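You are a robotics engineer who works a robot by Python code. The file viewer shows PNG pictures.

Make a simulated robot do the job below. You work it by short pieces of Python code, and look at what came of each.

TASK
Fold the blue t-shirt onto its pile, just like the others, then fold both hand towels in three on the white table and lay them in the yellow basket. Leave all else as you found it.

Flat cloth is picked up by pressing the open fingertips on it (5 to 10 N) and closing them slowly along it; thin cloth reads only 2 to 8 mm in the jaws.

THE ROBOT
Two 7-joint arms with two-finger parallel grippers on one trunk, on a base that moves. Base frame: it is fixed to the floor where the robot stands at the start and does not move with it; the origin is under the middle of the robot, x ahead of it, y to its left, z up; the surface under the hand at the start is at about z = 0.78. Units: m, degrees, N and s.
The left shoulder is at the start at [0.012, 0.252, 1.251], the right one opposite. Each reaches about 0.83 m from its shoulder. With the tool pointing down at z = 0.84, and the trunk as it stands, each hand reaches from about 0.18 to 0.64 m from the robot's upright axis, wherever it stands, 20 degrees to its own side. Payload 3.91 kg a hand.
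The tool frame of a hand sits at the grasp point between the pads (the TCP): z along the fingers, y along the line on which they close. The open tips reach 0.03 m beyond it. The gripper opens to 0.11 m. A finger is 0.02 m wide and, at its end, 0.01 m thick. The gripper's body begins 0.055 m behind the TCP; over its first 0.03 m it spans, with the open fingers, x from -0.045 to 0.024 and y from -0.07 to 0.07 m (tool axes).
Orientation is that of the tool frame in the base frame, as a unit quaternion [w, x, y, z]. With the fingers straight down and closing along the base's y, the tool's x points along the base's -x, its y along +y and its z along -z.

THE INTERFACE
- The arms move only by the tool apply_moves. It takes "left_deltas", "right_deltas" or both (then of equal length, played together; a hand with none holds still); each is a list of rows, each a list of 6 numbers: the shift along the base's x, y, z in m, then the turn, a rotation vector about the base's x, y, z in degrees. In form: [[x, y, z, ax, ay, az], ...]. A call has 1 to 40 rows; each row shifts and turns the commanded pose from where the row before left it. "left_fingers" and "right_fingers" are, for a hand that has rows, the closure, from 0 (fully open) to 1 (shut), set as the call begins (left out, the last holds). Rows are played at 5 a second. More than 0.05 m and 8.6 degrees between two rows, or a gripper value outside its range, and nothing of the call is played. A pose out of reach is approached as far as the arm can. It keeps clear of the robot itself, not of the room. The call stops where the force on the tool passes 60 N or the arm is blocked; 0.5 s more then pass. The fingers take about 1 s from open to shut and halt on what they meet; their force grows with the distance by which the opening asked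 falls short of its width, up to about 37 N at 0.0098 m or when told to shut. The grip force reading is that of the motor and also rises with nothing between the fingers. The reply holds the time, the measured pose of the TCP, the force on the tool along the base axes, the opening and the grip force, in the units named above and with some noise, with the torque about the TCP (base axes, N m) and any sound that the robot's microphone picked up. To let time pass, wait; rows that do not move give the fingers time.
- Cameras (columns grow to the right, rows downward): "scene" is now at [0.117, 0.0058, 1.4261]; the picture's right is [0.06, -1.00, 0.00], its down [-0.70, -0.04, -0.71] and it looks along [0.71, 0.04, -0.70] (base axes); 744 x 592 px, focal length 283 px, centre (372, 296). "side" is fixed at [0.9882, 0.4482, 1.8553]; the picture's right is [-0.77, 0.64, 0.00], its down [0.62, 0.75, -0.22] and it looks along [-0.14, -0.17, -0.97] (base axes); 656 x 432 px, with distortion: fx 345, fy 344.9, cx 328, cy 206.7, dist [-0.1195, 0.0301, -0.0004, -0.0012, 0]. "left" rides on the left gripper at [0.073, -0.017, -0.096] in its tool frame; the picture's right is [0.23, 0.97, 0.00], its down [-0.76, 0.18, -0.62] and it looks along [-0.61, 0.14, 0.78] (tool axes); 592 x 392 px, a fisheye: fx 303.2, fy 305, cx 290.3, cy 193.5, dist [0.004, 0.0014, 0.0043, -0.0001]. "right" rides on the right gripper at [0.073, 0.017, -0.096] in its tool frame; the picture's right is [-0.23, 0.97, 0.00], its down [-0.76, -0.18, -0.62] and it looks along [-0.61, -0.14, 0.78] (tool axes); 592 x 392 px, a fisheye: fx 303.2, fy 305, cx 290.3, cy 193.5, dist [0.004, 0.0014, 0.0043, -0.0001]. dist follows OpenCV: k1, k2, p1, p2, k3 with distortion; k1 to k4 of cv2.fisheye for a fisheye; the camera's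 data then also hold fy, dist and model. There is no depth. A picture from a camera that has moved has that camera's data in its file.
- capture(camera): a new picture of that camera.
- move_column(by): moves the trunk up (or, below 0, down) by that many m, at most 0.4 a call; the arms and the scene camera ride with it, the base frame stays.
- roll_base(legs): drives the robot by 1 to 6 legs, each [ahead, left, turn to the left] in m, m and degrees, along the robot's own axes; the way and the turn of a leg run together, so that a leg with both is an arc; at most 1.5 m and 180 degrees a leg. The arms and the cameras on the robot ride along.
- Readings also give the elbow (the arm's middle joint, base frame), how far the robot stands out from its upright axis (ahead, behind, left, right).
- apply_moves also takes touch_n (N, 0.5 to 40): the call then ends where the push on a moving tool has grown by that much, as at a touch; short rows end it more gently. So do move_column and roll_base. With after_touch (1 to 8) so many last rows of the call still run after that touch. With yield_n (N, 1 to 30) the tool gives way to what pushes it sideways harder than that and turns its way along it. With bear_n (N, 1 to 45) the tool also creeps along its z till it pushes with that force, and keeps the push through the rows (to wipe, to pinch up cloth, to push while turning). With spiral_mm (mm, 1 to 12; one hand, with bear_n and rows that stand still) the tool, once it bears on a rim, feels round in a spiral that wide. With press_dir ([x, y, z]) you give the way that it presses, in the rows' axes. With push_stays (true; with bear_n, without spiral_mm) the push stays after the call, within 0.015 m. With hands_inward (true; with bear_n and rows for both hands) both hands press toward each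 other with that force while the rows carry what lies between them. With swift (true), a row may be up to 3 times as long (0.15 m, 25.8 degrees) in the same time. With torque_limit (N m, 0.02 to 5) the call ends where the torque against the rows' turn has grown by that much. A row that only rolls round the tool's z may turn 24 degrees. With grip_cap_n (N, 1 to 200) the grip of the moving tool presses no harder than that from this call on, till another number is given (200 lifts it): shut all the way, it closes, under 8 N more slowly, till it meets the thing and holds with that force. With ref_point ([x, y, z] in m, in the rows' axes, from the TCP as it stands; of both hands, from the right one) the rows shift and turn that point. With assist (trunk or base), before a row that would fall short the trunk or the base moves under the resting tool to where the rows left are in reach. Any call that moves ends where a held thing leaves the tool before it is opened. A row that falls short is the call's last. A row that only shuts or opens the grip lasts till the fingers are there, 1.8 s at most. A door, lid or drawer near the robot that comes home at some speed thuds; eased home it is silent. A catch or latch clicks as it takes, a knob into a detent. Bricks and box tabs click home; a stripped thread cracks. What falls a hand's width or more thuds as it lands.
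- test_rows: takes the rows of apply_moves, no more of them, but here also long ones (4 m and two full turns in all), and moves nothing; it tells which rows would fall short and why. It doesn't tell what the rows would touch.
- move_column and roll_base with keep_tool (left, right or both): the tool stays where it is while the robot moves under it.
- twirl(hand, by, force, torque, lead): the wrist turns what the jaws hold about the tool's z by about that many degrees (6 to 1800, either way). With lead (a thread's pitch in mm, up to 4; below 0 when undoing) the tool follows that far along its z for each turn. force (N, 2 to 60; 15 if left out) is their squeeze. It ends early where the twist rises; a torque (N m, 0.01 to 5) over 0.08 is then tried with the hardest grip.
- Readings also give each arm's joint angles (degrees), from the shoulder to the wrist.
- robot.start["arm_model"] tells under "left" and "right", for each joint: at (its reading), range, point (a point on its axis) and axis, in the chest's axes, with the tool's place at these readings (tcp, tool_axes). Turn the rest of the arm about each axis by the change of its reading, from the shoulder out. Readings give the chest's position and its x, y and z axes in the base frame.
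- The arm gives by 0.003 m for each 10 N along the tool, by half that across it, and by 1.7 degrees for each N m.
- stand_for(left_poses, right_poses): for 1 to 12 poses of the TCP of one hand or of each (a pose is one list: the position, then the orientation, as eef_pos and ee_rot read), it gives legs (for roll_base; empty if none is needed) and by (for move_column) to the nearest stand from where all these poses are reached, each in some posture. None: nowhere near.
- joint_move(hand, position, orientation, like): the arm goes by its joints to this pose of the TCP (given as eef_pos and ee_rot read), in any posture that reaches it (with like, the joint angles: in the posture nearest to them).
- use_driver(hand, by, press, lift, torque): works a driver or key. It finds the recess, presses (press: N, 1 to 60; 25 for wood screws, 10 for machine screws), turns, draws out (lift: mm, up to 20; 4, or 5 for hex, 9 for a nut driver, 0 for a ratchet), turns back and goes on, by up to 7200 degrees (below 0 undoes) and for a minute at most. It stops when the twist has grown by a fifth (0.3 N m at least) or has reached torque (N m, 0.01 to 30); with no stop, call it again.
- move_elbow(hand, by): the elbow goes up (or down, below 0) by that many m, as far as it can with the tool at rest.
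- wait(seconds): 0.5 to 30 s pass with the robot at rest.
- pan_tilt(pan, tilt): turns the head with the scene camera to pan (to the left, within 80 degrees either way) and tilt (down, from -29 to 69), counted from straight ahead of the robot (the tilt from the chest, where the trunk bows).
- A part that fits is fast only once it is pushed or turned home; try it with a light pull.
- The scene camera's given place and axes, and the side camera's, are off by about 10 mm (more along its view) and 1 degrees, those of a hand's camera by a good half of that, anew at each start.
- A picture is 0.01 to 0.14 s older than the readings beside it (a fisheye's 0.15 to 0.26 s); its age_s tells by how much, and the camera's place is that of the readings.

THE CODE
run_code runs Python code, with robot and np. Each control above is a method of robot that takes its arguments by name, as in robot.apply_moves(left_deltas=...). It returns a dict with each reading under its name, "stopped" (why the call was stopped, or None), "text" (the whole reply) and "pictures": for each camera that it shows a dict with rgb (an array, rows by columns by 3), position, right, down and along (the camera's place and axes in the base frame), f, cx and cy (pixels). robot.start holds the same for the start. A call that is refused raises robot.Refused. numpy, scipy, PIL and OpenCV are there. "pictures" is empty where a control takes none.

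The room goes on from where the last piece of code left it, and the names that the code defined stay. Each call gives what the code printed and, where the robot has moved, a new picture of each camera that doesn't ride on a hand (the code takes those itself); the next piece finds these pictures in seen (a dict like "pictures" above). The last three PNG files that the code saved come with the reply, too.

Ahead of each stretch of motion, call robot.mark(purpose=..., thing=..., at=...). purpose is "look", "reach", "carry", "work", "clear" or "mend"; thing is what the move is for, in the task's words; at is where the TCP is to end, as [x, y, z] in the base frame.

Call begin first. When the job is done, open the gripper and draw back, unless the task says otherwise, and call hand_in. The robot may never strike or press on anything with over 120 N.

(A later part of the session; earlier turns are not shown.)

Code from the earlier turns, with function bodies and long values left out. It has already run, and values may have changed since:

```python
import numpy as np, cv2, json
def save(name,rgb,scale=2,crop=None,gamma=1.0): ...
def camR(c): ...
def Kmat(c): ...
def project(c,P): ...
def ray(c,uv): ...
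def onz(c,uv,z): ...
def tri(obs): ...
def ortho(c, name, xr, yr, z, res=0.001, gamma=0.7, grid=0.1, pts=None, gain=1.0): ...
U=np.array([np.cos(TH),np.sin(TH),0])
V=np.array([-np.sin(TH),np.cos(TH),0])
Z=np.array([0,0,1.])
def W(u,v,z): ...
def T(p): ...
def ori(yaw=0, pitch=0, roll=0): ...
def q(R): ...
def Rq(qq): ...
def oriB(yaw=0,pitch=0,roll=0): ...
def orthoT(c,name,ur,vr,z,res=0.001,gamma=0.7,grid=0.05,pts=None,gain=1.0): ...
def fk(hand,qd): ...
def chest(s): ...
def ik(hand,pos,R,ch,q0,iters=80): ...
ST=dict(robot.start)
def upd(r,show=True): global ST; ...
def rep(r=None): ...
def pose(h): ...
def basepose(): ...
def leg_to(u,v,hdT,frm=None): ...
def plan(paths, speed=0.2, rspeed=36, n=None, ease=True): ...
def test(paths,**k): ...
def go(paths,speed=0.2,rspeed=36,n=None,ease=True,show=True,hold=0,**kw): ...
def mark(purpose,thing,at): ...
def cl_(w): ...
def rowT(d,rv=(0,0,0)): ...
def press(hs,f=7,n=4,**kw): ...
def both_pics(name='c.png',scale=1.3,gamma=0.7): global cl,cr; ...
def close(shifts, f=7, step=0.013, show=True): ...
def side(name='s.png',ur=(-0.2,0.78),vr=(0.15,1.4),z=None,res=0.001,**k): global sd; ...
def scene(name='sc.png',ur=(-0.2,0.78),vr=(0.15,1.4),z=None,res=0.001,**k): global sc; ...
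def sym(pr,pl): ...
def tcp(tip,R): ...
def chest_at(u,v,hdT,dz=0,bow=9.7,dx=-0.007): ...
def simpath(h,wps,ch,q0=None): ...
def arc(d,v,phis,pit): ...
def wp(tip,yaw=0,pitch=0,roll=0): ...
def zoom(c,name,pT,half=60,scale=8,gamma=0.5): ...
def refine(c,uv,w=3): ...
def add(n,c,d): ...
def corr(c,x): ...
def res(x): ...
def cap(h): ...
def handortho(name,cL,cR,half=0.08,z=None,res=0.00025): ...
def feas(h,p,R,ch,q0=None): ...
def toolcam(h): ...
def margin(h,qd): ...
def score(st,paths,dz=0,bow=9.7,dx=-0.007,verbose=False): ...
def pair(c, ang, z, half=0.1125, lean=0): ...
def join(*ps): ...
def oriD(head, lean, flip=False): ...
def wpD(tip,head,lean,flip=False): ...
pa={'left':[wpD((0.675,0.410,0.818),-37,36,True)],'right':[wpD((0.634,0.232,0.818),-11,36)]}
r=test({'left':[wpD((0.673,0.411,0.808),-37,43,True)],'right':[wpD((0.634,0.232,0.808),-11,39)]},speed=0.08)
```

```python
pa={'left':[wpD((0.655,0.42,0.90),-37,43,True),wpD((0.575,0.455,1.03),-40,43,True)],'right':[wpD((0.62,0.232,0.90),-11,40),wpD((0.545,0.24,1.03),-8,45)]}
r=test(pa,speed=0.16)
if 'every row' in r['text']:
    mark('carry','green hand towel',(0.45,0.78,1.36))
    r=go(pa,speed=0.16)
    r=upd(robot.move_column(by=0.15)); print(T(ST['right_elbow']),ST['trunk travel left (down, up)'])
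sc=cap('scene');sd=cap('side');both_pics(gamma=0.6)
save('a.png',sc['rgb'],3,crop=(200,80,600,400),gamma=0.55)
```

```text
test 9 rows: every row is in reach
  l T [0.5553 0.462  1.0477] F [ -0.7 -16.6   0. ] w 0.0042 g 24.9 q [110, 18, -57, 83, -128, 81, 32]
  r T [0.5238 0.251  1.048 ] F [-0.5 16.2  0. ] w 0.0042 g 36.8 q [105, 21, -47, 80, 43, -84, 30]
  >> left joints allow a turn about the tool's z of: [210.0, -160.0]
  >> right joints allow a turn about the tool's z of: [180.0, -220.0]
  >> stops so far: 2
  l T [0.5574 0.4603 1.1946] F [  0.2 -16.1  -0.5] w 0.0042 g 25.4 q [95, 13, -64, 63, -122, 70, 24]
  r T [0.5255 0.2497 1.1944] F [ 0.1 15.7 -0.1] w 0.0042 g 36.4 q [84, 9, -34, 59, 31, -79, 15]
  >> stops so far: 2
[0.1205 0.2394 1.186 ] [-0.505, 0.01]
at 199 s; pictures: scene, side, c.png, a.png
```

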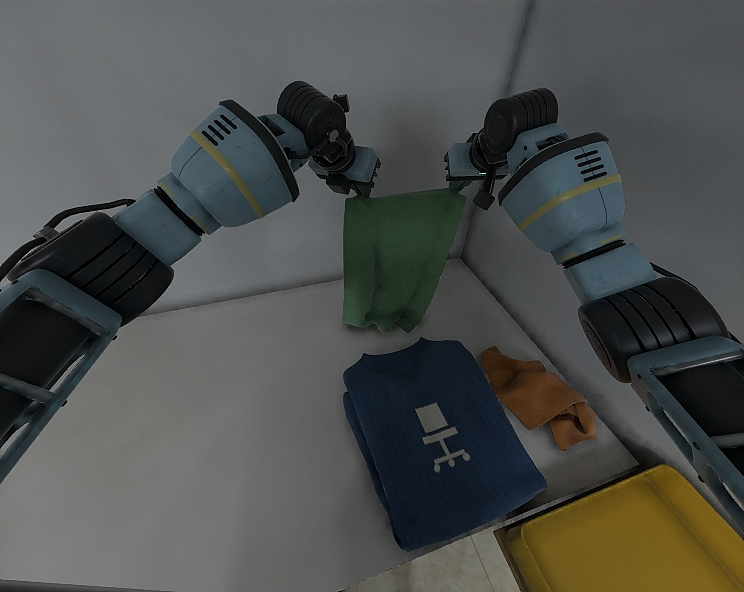

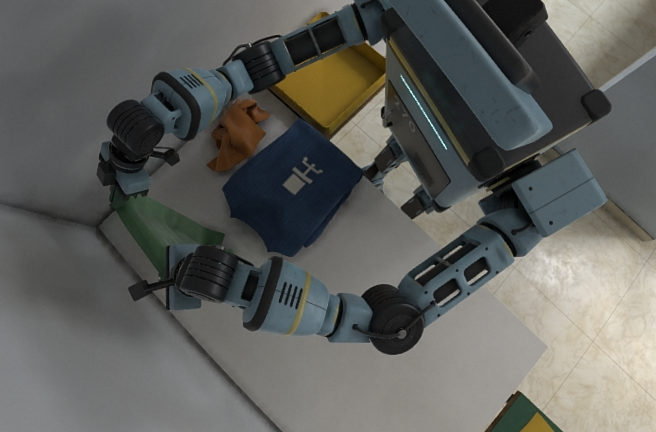

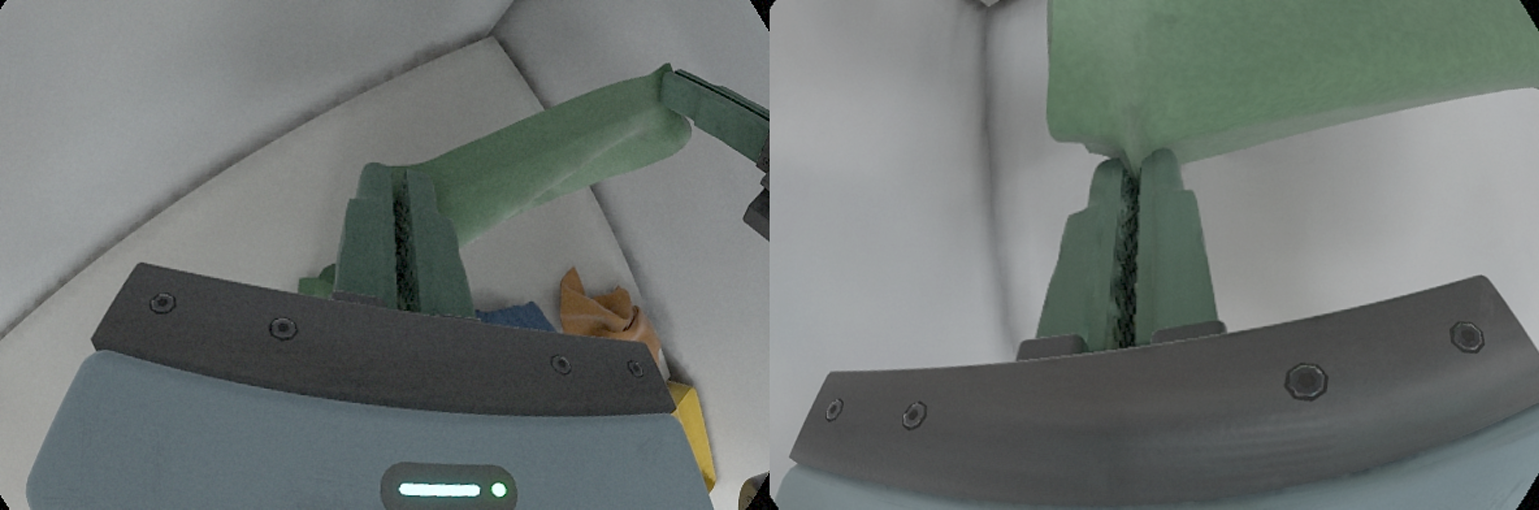

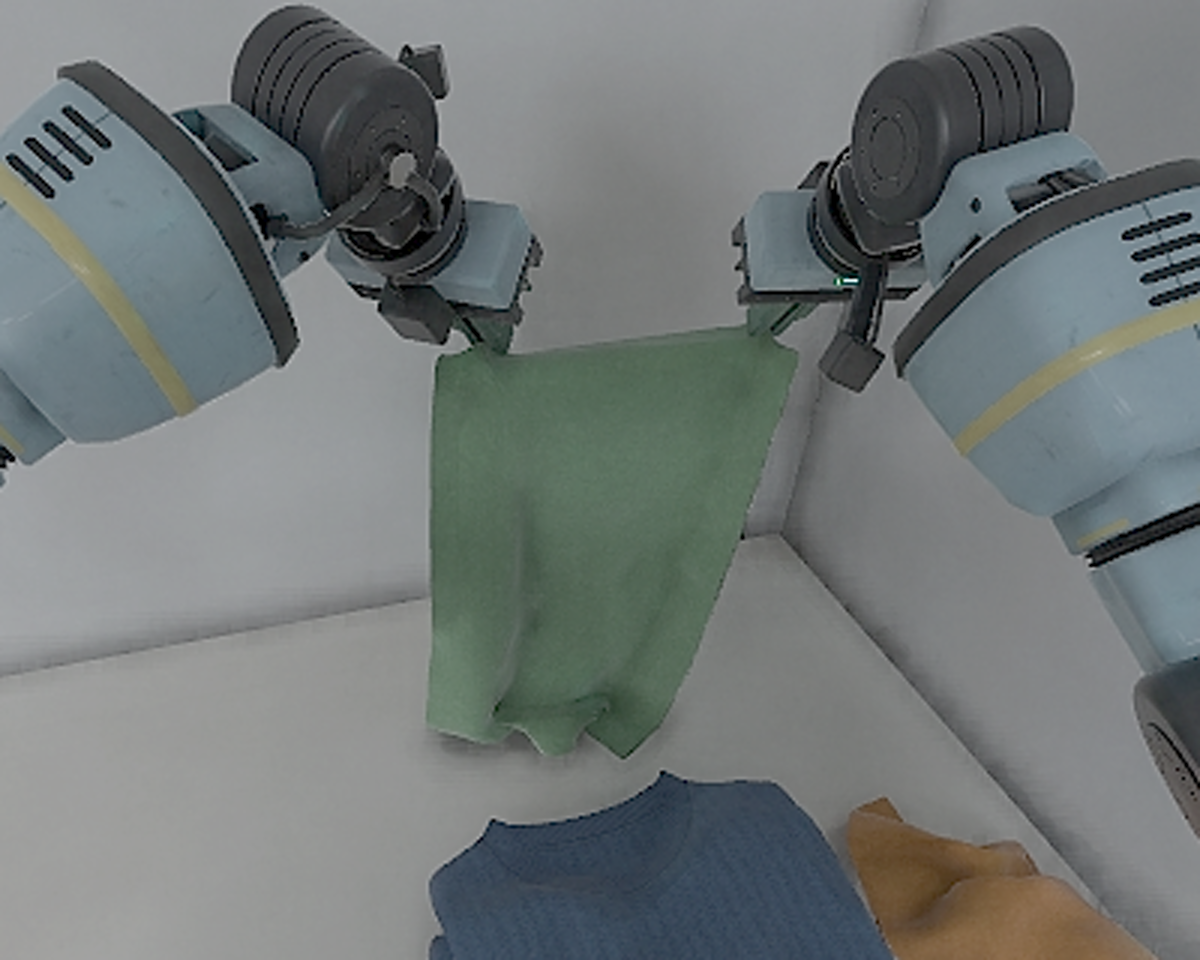

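```python
def tip(h):
    p,R=pose(h); z=R.as_matrix()[:,2]; return p+0.03*np.array([z@U,z@V,z@Z])
def rb(x,y,z):
    u0,v0,h0=basepose(); a=np.radians(h0); return np.array([u0+x*np.cos(a)-y*np.sin(a),v0+x*np.sin(a)+y*np.cos(a),z])
print(tip('left'),tip('right'),np.linalg.norm(tip('left')-tip('right')))
h0=basepose()[2]
l,r_=tip('left'),tip('right'); d=(l-r_)/np.linalg.norm(l-r_)
pa={'left':[wpD(l-0.006*d+[0,0,0.02],-40,43,True),wpD(rb(0.68,0.097,1.29),h0-20,42,True)],'right':[wpD(r_+0.006*d+[0,0,0.02],-8,45),wpD(rb(0.68,-0.097,1.29),h0+17,42)]}
r=test(pa,speed=0.12)
if 'every row' in r['text']:
    r=go(pa,speed=0.12)
    r=upd(robot.roll_base(legs=[leg_to(-0.17,0.88,0)])); print(basepose(),tip('left'),tip('right'))
sc=cap('scene');sd=cap('side');both_pics(gamma=0.6)
save('a.png',sc['rgb'],3,crop=(200,60,600,400),gamma=0.55)
```

```text
[0.5725 0.4466 1.1726] [0.5464 0.2474 1.173 ] 0.20088859108005983
test 7 rows: every row is in reach
  l T [0.5459 0.5113 1.3151] F [ -2.7 -12.3  -0.2] w 0.0038 g 23.9 q [106, 16, -61, 64, -117, 83, 23]
  r T [0.4813 0.3099 1.3156] F [ 1.9 11.9  0.2] w 0.0038 g 37.0 q [94, 5, -32, 65, 35, -96, 15]
  >> left joints allow a turn about the tool's z of: [200.0, -170.0]
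  >> right joints allow a turn about the tool's z of: [180.0, -200.0]
  >> stops so far: 2
  l T [0.4884 0.9707 1.3158] F [  1.3 -12.8  -0.5] w 0.0038 g 24.0 q [106, 16, -61, 64, -117, 83, 23]
  r T [0.4888 0.7589 1.3158] F [-1.9 12.3  0. ] w 0.0038 g 36.7 q [94, 5, -32, 65, 35, -96, 15]
  >> stops so far: 2
(np.float64(-0.16848837576697367), np.float64(0.8675710905922391), np.float64(0.0)) [0.5073 0.964  1.2935] [0.5082 0.7646 1.2937]
at 206 s; pictures: scene, side, c.png, a.png
```

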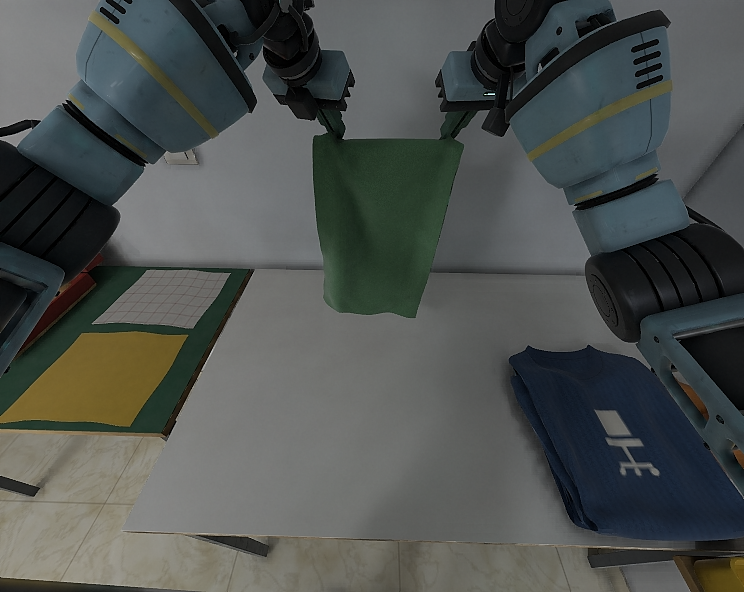

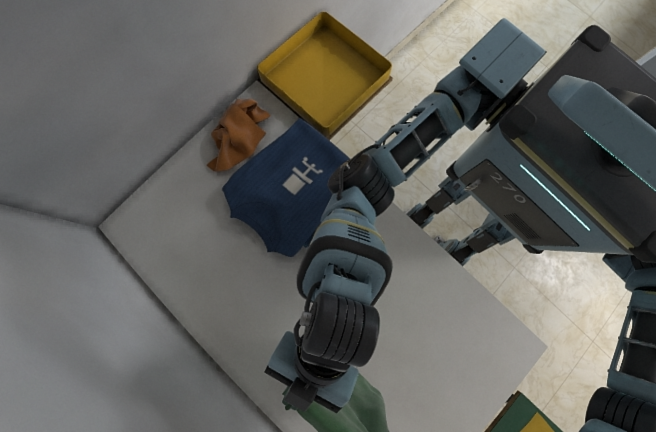

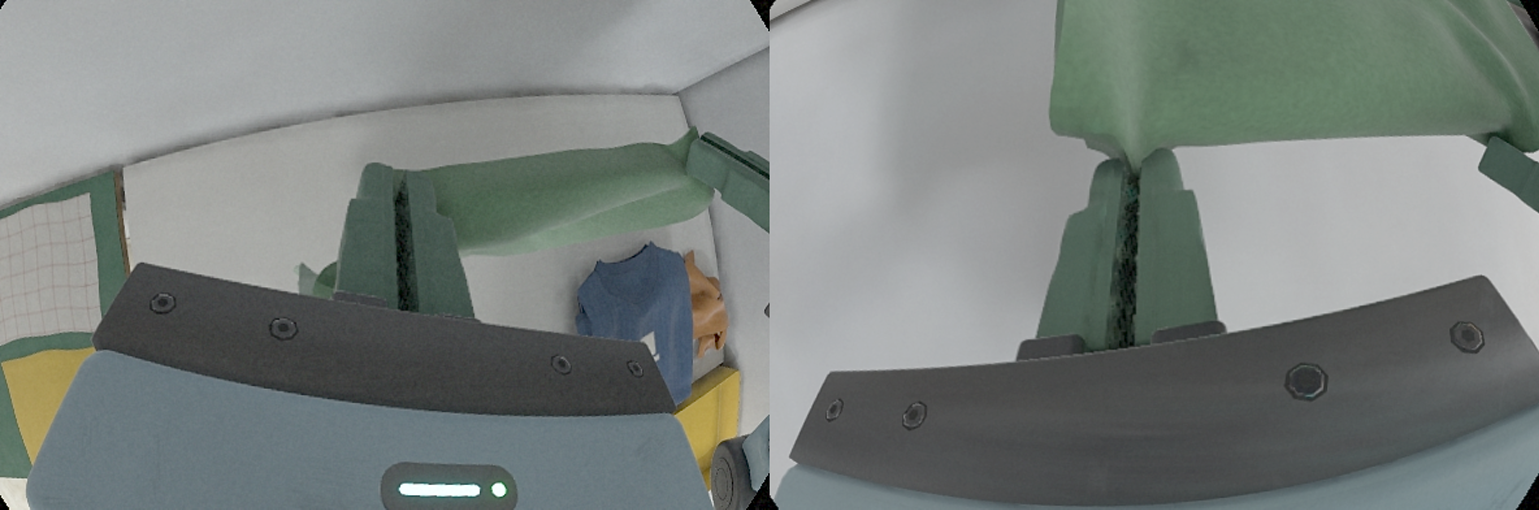

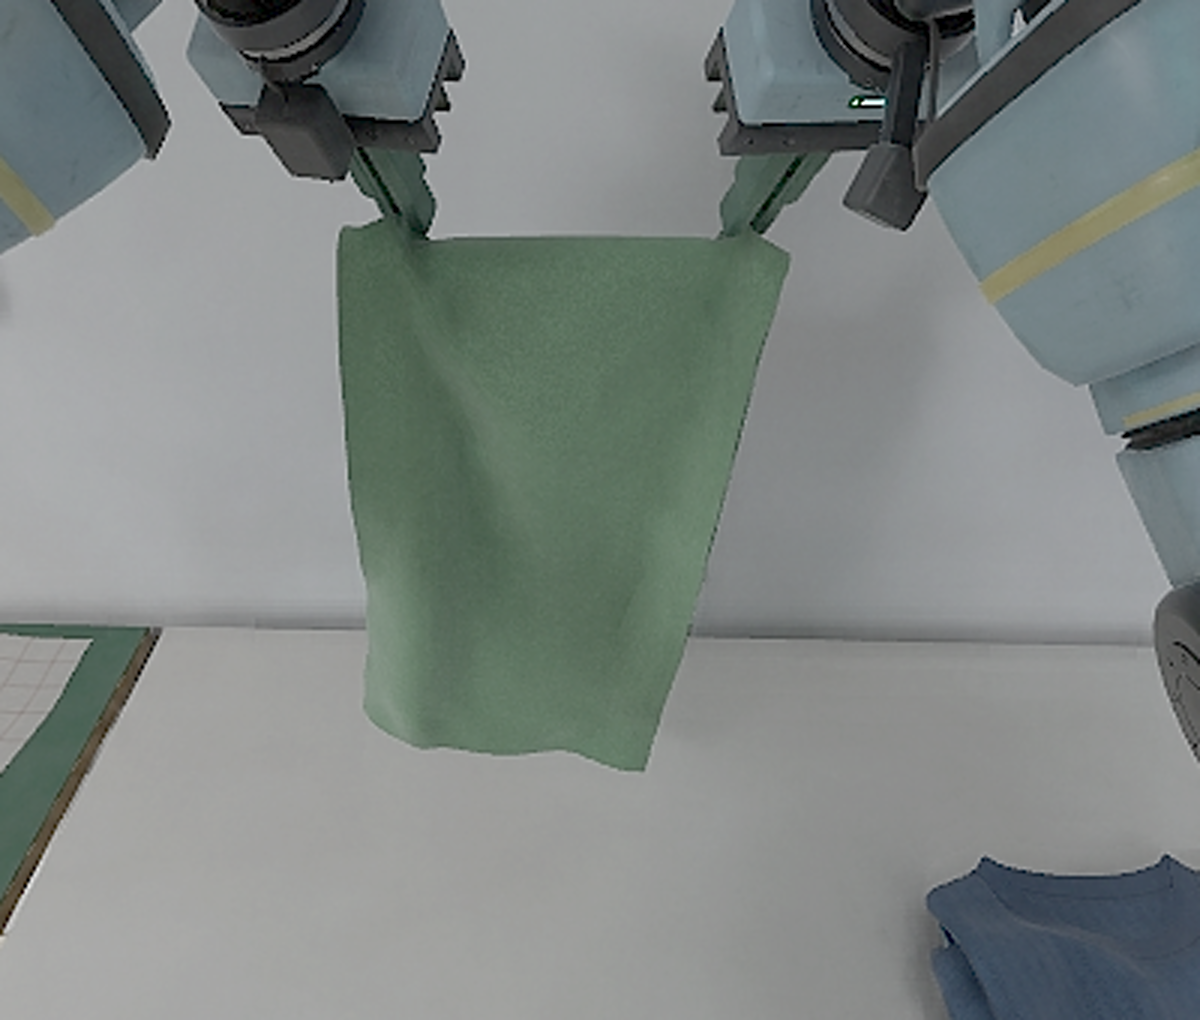

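```python
def onu(c,uv,u):
    d=ray(c,uv); p=T(c['position']); dT=np.stack([d@U,d@V,d@Z],1); t=(u-p[0])/dT[:,0]; return p+dT*t[:,None]
print(onu(sc,[(313,136),(463,144),(415,317),(323,298),(340,309),(370,311)],0.50))
upd(robot.apply_moves(left_deltas=[rowT((0.005,-0.004,-0.015)),rowT((0.005,-0.004,-0.02)),[0]*6,[0]*6],right_deltas=[rowT((0.005,0.004,-0.015)),rowT((0.005,0.004,-0.02)),[0]*6,[0]*6]))
print(tip('left'),tip('right'))
sc=cap('scene');sd=cap('side');cr=cap('right');cl=cap('left')
save('a.png',sc['rgb'],3,crop=(200,60,600,400),gamma=0.55);save('b.png',sd['rgb'],4,crop=(220,280,460,432),gamma=0.55)
```

```text
[[0.5    1.0033 1.2855]
 [0.5    0.7387 1.2783]
 [0.5    0.7709 0.8232]
 [0.5    1.0299 0.8857]
 [0.5    0.9859 0.8444]
 [0.5    0.9005 0.841 ]]
  l T [0.4988 0.9628 1.2799] F [-0.5 -0.9 -0.4] w 0.0034 g 22.1 q [103, 16, -62, 64, -118, 80, 24]
  r T [0.4993 0.7666 1.2807] F [-0.3  0.5  0. ] w 0.0038 g 36.8 q [91, 5, -32, 65, 34, -93, 16]
  >> left joints allow a turn about the tool's z of: [200.0, -170.0]
  >> right joints allow a turn about the tool's z of: [180.0, -200.0]
  >> stops so far: 2
[0.5177 0.956  1.2576] [0.5187 0.7721 1.2585]
at 211 s; pictures: scene, side, a.png, b.png
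```

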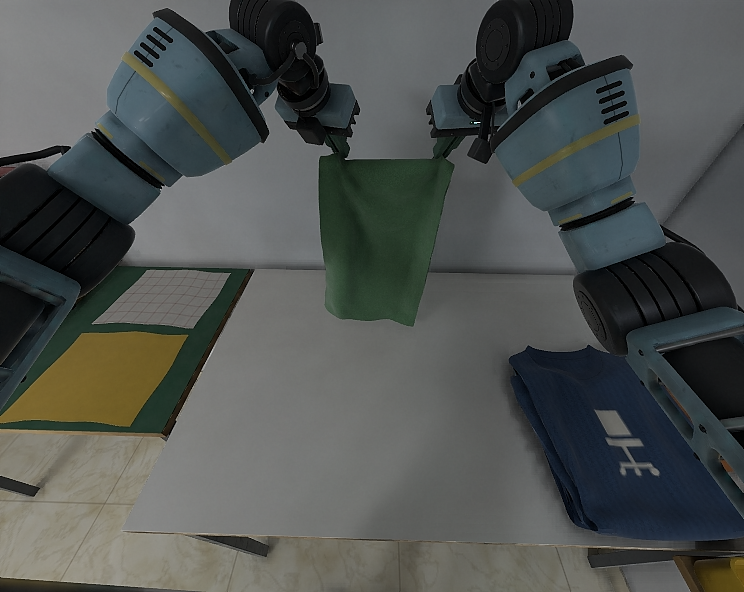

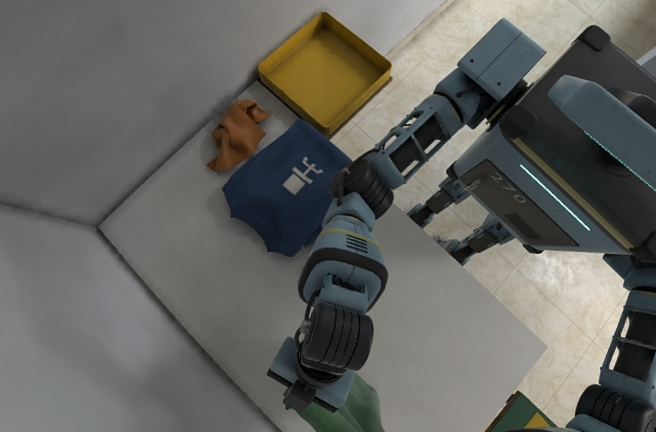

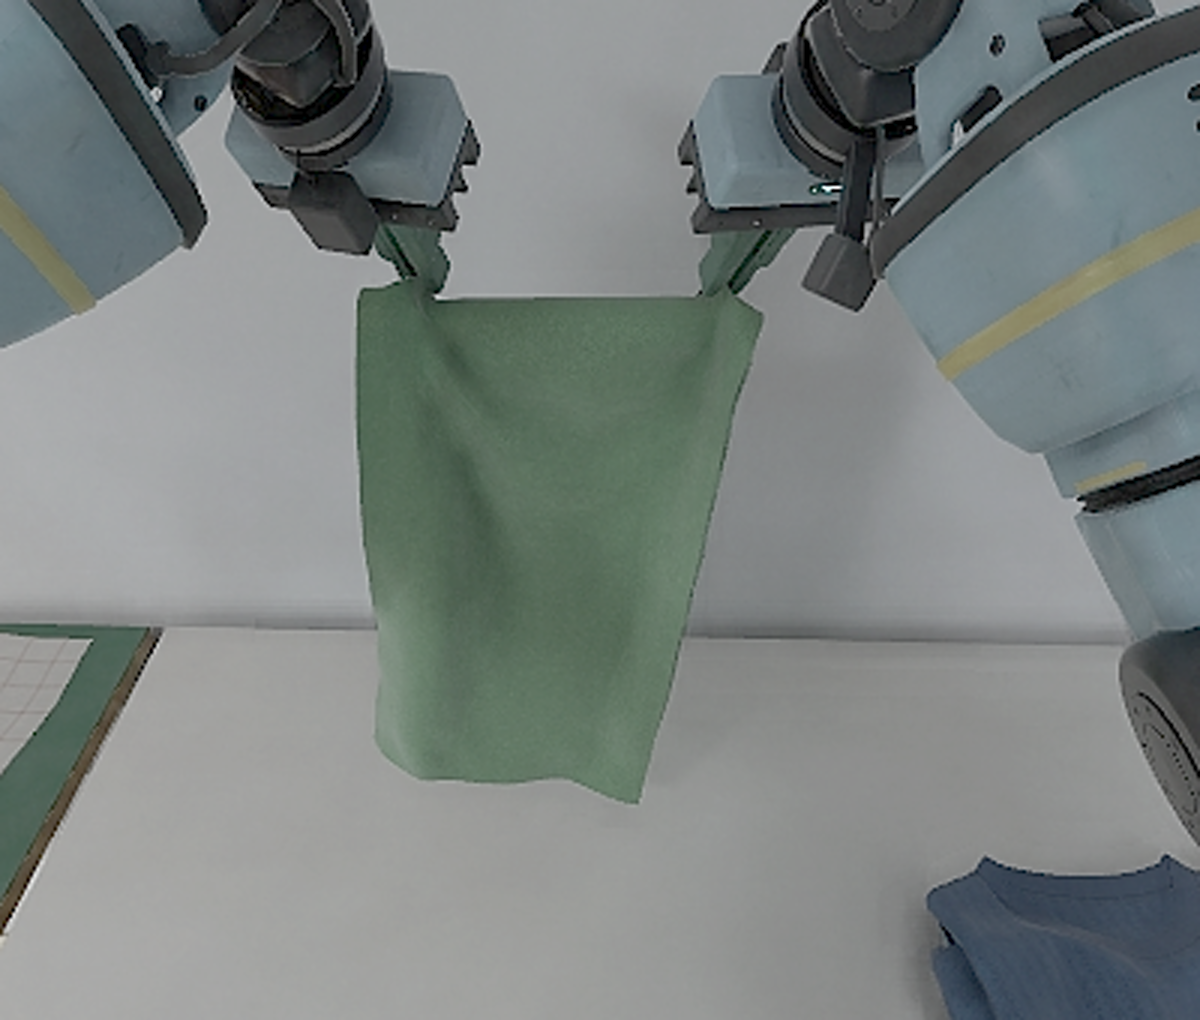

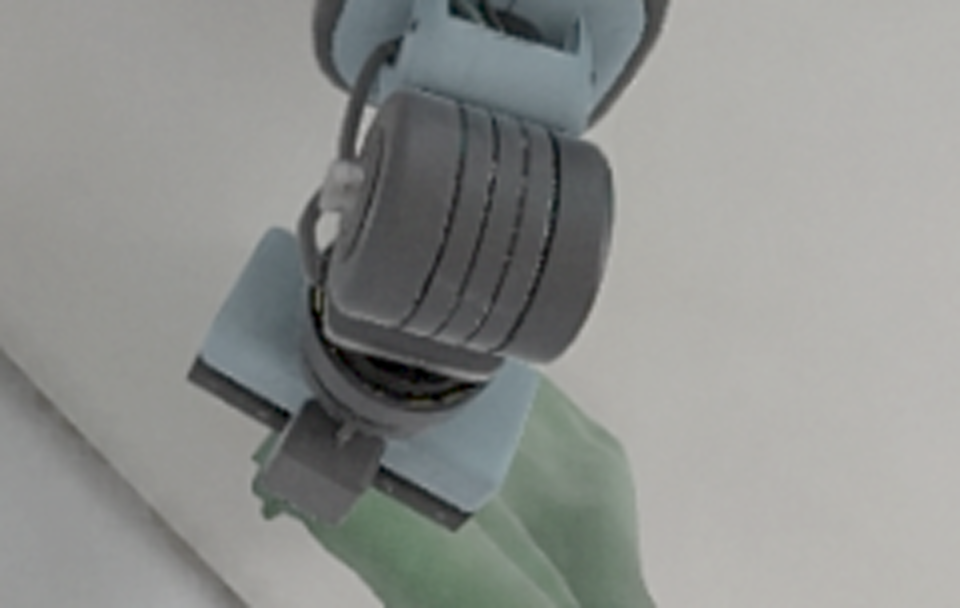

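```python
vl,vr=0.956,0.772
def gp(u,z,lean,dl=0,dv=0): return {'left':wpD((u+dl,vl+dv,z),-20,lean,True),'right':wpD((u-dl,vr+dv,z),17,lean)}
pa=join(gp(0.45,1.215,38),gp(0.33,1.115,28),gp(0.19,1.0,10),gp(0.055,0.90,-10))
r=test(pa,speed=0.15)
if 'every row' in r['text']:
    mark('work','green hand towel',(0.06,0.772,0.93))
    r=go(pa,speed=0.15)
side(ur=(-0.05,0.6),vr=(0.55,1.2),res=0.0007);scene(ur=(-0.05,0.6),vr=(0.55,1.2),res=0.0007);both_pics(gamma=0.6)
```

```text
test 20 rows: every row is in reach
  l T [0.0594 0.9536 0.9302] F [ 0.5 -2.3  0. ] w 0.0034 g 22.7 q [67, 28, -86, 129, -110, 100, 79]
  r T [0.059  0.7739 0.9292] F [-0.1  2.2  0.5] w 0.0038 g 37.4 q [67, 30, -86, 130, 70, -100, 81]
  >> left joints allow a turn about the tool's z of: [260.0, -100.0]
  >> right joints allow a turn about the tool's z of: [100.0, -260.0]
  >> stops so far: 2
at 217 s; pictures: scene, side, s.png, sc.png, c.png
```

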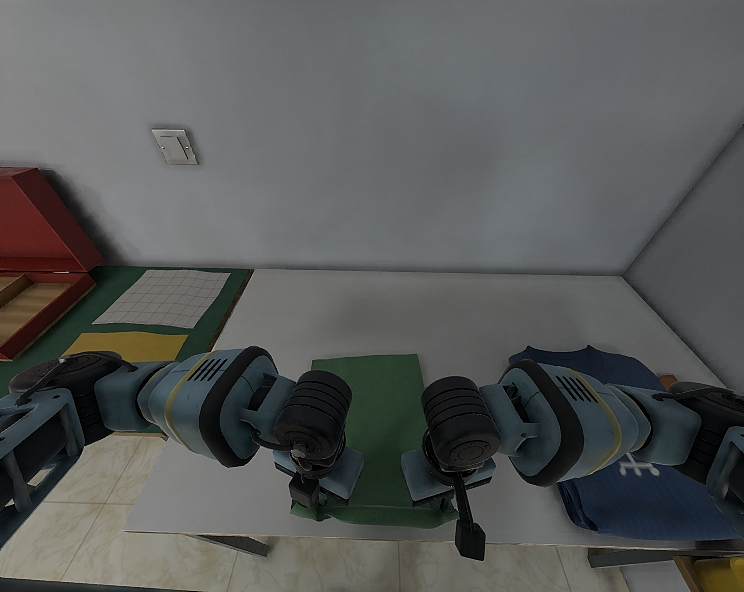

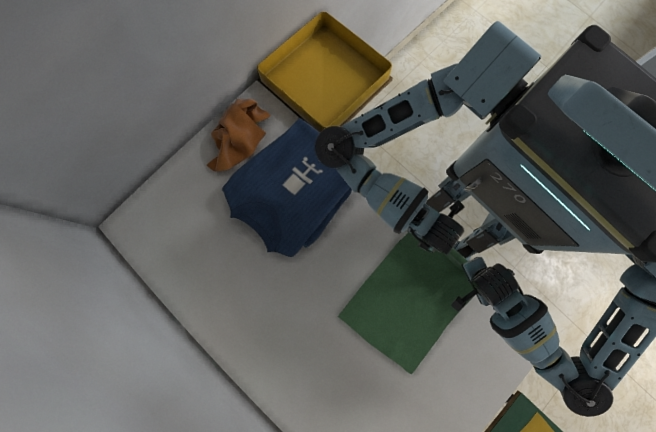

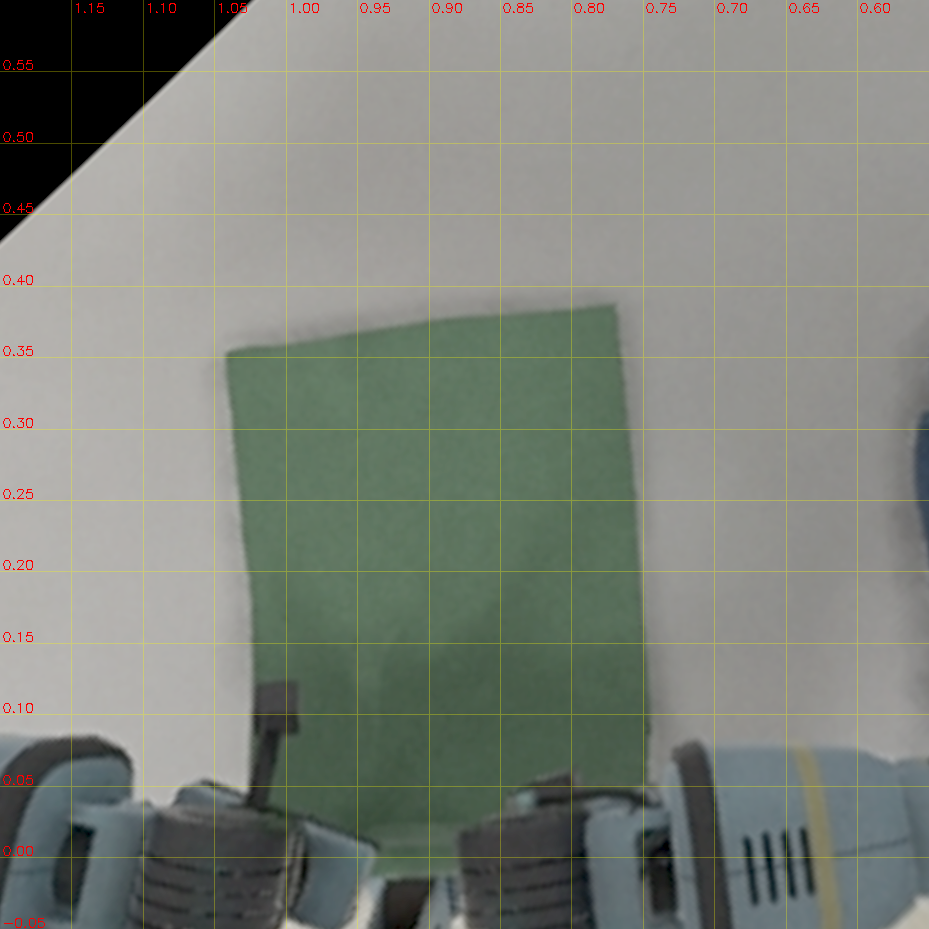

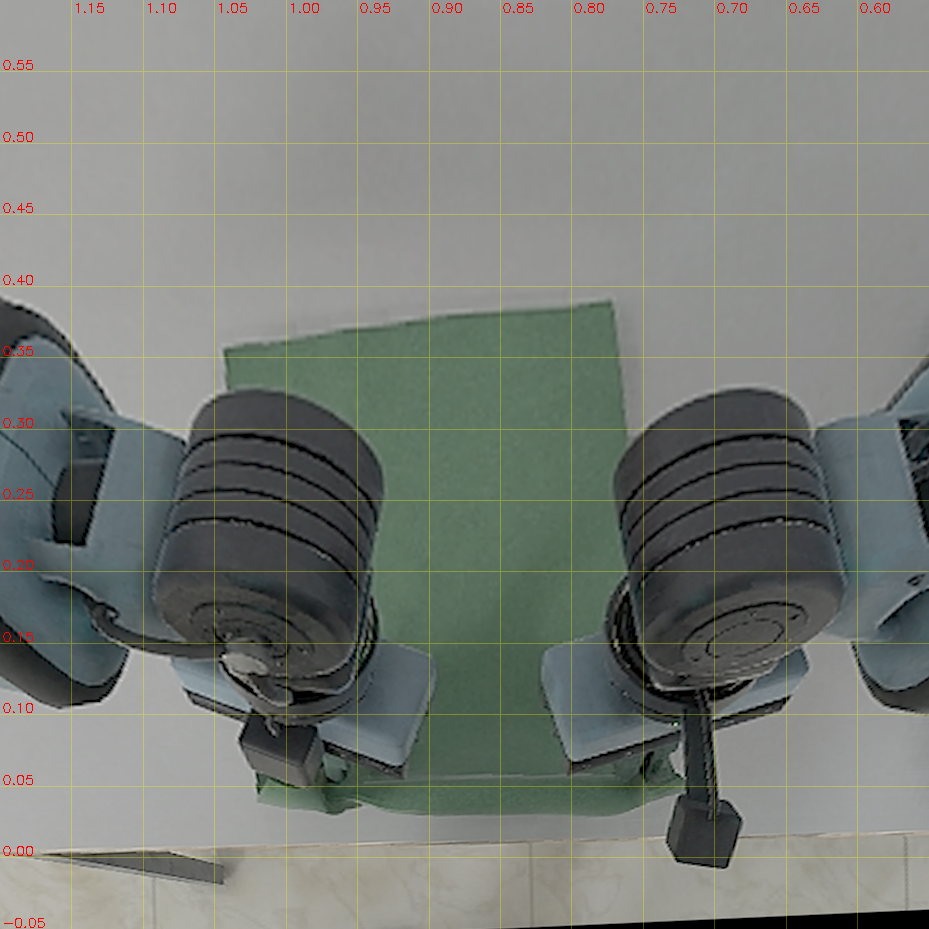

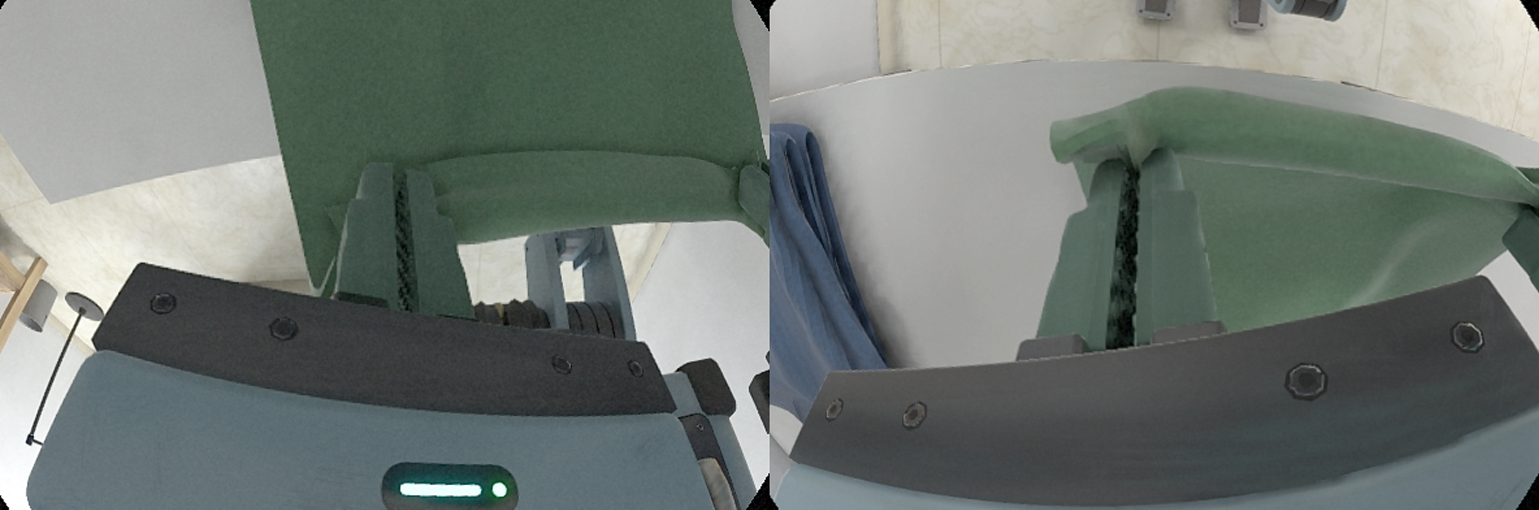

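```python
def gq(c,z,lean,ang,sep=0.184):
    a=np.radians(ang); d=np.array([-np.sin(a),np.cos(a)])
    return {'left':wpD((*(np.array(c)+d*sep/2),z),-20+ang,lean,True),'right':wpD((*(np.array(c)-d*sep/2),z),17+ang,lean)}
pa=join(gq((0.12,0.874),0.892,12,5,0.18),gq((0.165,0.88),0.865,28,9,0.18),gq((0.19,0.883),0.838,36,11,0.18))
r=test(pa,speed=0.12)
if 'every row' in r['text']:
    r=go(pa,speed=0.12)
side(ur=(-0.05,0.5),vr=(0.6,1.2),res=0.0006);scene(ur=(-0.05,0.5),vr=(0.6,1.2),res=0.0006);both_pics(gamma=0.6)
```

```text
test 9 rows: every row is in reach
  l T [0.1565 0.9747 0.8625] F [-0.1 -1.2 -0.7] w 0.0030 g 36.6 q [91, 23, -134, 128, -164, 77, 123]
  r T [0.1921 0.7863 0.8624] F [-0.4  0.5  0.5] w 0.0038 g 37.1 q [61, 38, -95, 122, 16, -67, 69]
  >> left joints allow a turn about the tool's z of: [310.0, -50.0]
  >> right joints allow a turn about the tool's z of: [170.0, -290.0]
  >> stops so far: 2
at 220 s; pictures: scene, side, s.png, sc.png, c.png
```

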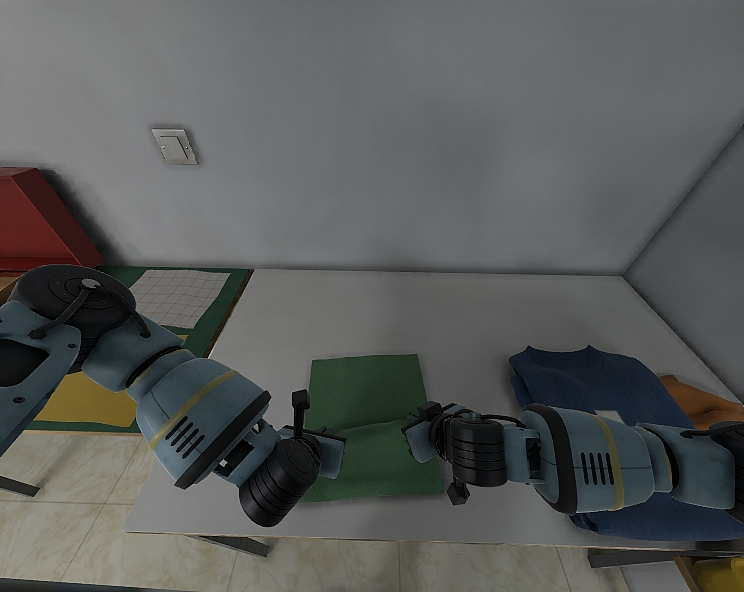

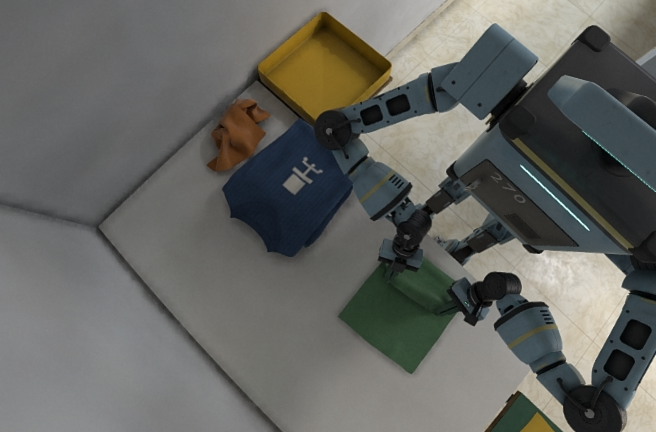

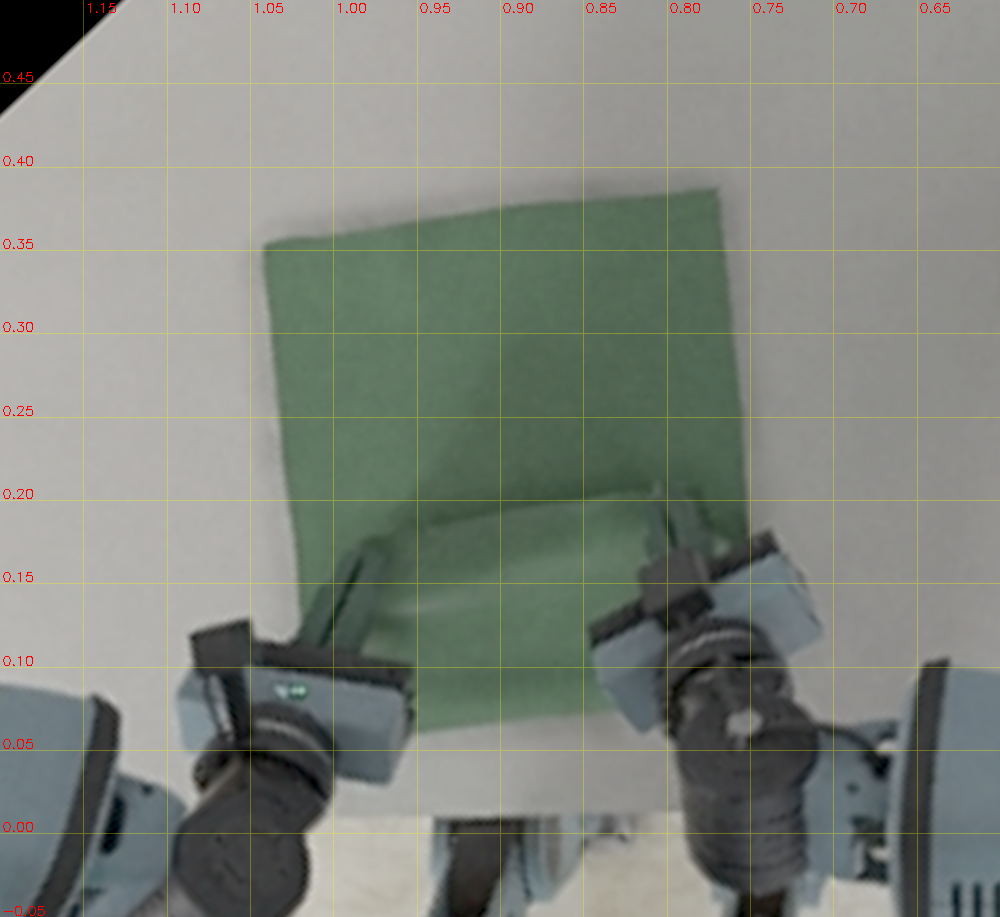

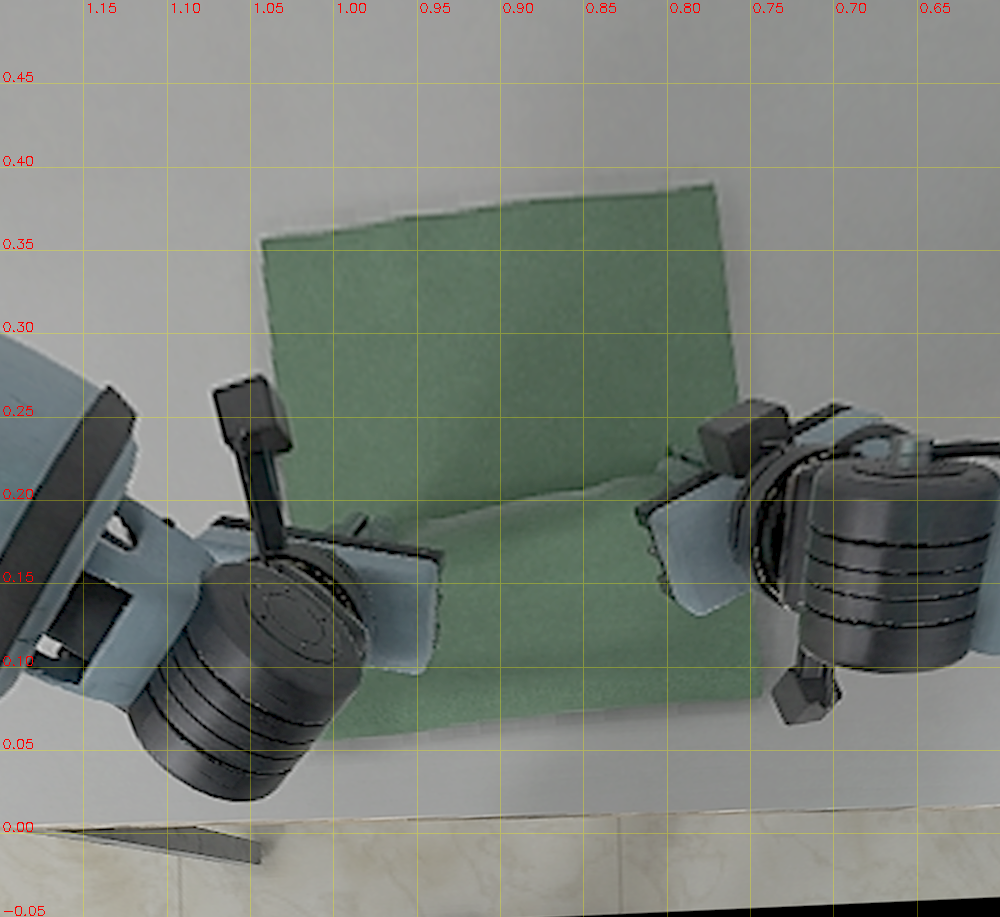

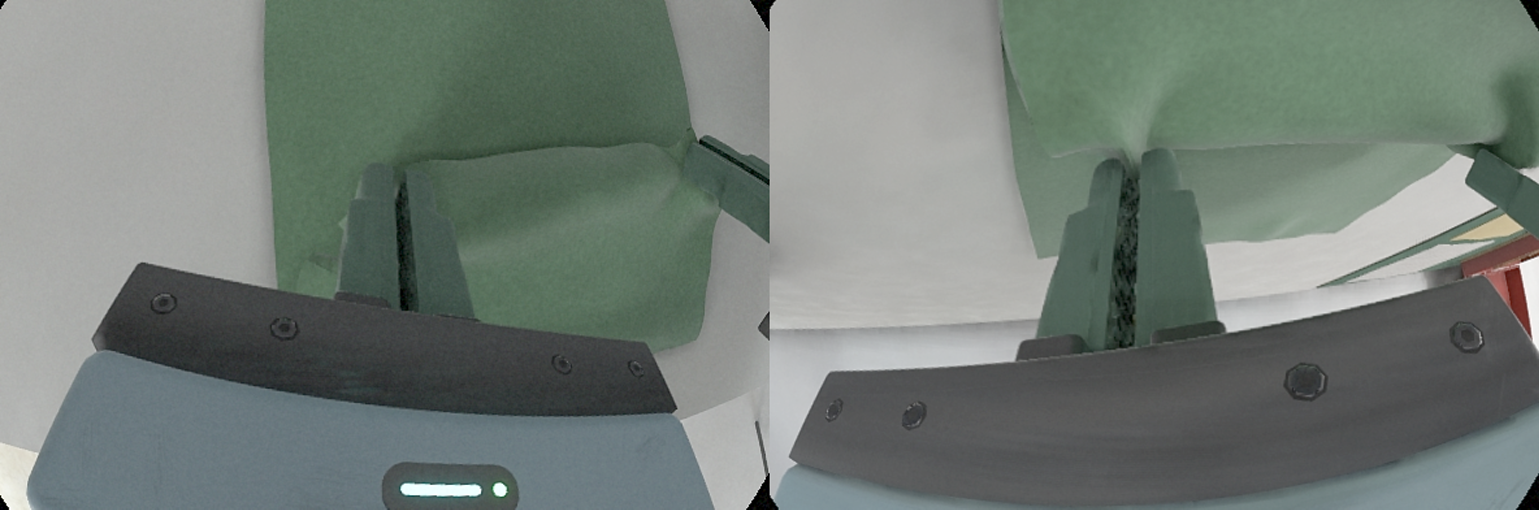

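```python
pa=join(gq((0.213,0.886),0.818,34,11,0.182))
r=test(pa,speed=0.08)
if 'every row' in r['text']:
    r=go(pa,speed=0.08)
    side('a.png',ur=(-0.05,0.5),vr=(0.6,1.2),res=0.0006)
    pa={'left':[wpD((0.225,0.98,0.84),-9,28,True),wpD((0.28,1.0,0.875),-40,10,True),((0.325,1.02,0.885),ori(97))],
        'right':[wpD((0.258,0.80,0.84),28,28),wpD((0.31,0.79,0.875),60,10),((0.357,0.785,0.885),ori(97))]}
    r=test(pa,speed=0.16,rspeed=40)
    if 'every row' in r['text']:
        mark('reach','green hand towel',(0.36,0.785,0.835))
        upd(robot.apply_moves(left_deltas=[[0]*6]*2,right_deltas=[[0]*6]*2,left_fingers=cl_(0.04),right_fingers=cl_(0.04)),False)
        go(pa,speed=0.16,rspeed=40,hold=1)
side(ur=(-0.05,0.5),vr=(0.6,1.2),res=0.0006);scene(ur=(-0.05,0.5),vr=(0.6,1.2),res=0.0006)
```

```text
test 3 rows: every row is in reach
  l T [0.1784 0.9773 0.8432] F [-0.3 -1.4  0.7] w 0.0030 g 37.0 q [88, 25, -131, 122, -163, 72, 118]
  r T [0.2157 0.7886 0.8428] F [-0.8  0.8  0.7] w 0.0038 g 37.1 q [62, 36, -95, 115, 19, -62, 66]
  >> left joints allow a turn about the tool's z of: [310.0, -60.0]
  >> right joints allow a turn about the tool's z of: [180.0, -290.0]
  >> stops so far: 2
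test 13 rows: every row is in reach
  l T [0.3256 1.0194 0.885 ] F [-0.1 -0.4  0.4] w 0.0399 g 0.1 q [100, 22, -123, 82, -84, 57, -26]
  r T [0.3568 0.7849 0.8852] F [-0.2  0.3  0.4] w 0.0399 g 0.1 q [85, 14, -98, 66, 81, -74, -43]
  >> left joints allow a turn about the tool's z of: [140.0, -200.0]
  >> right joints allow a turn about the tool's z of: [220.0, -130.0]
  >> stops so far: 2
at 225 s; pictures: scene, side, a.png, s.png, sc.png
```

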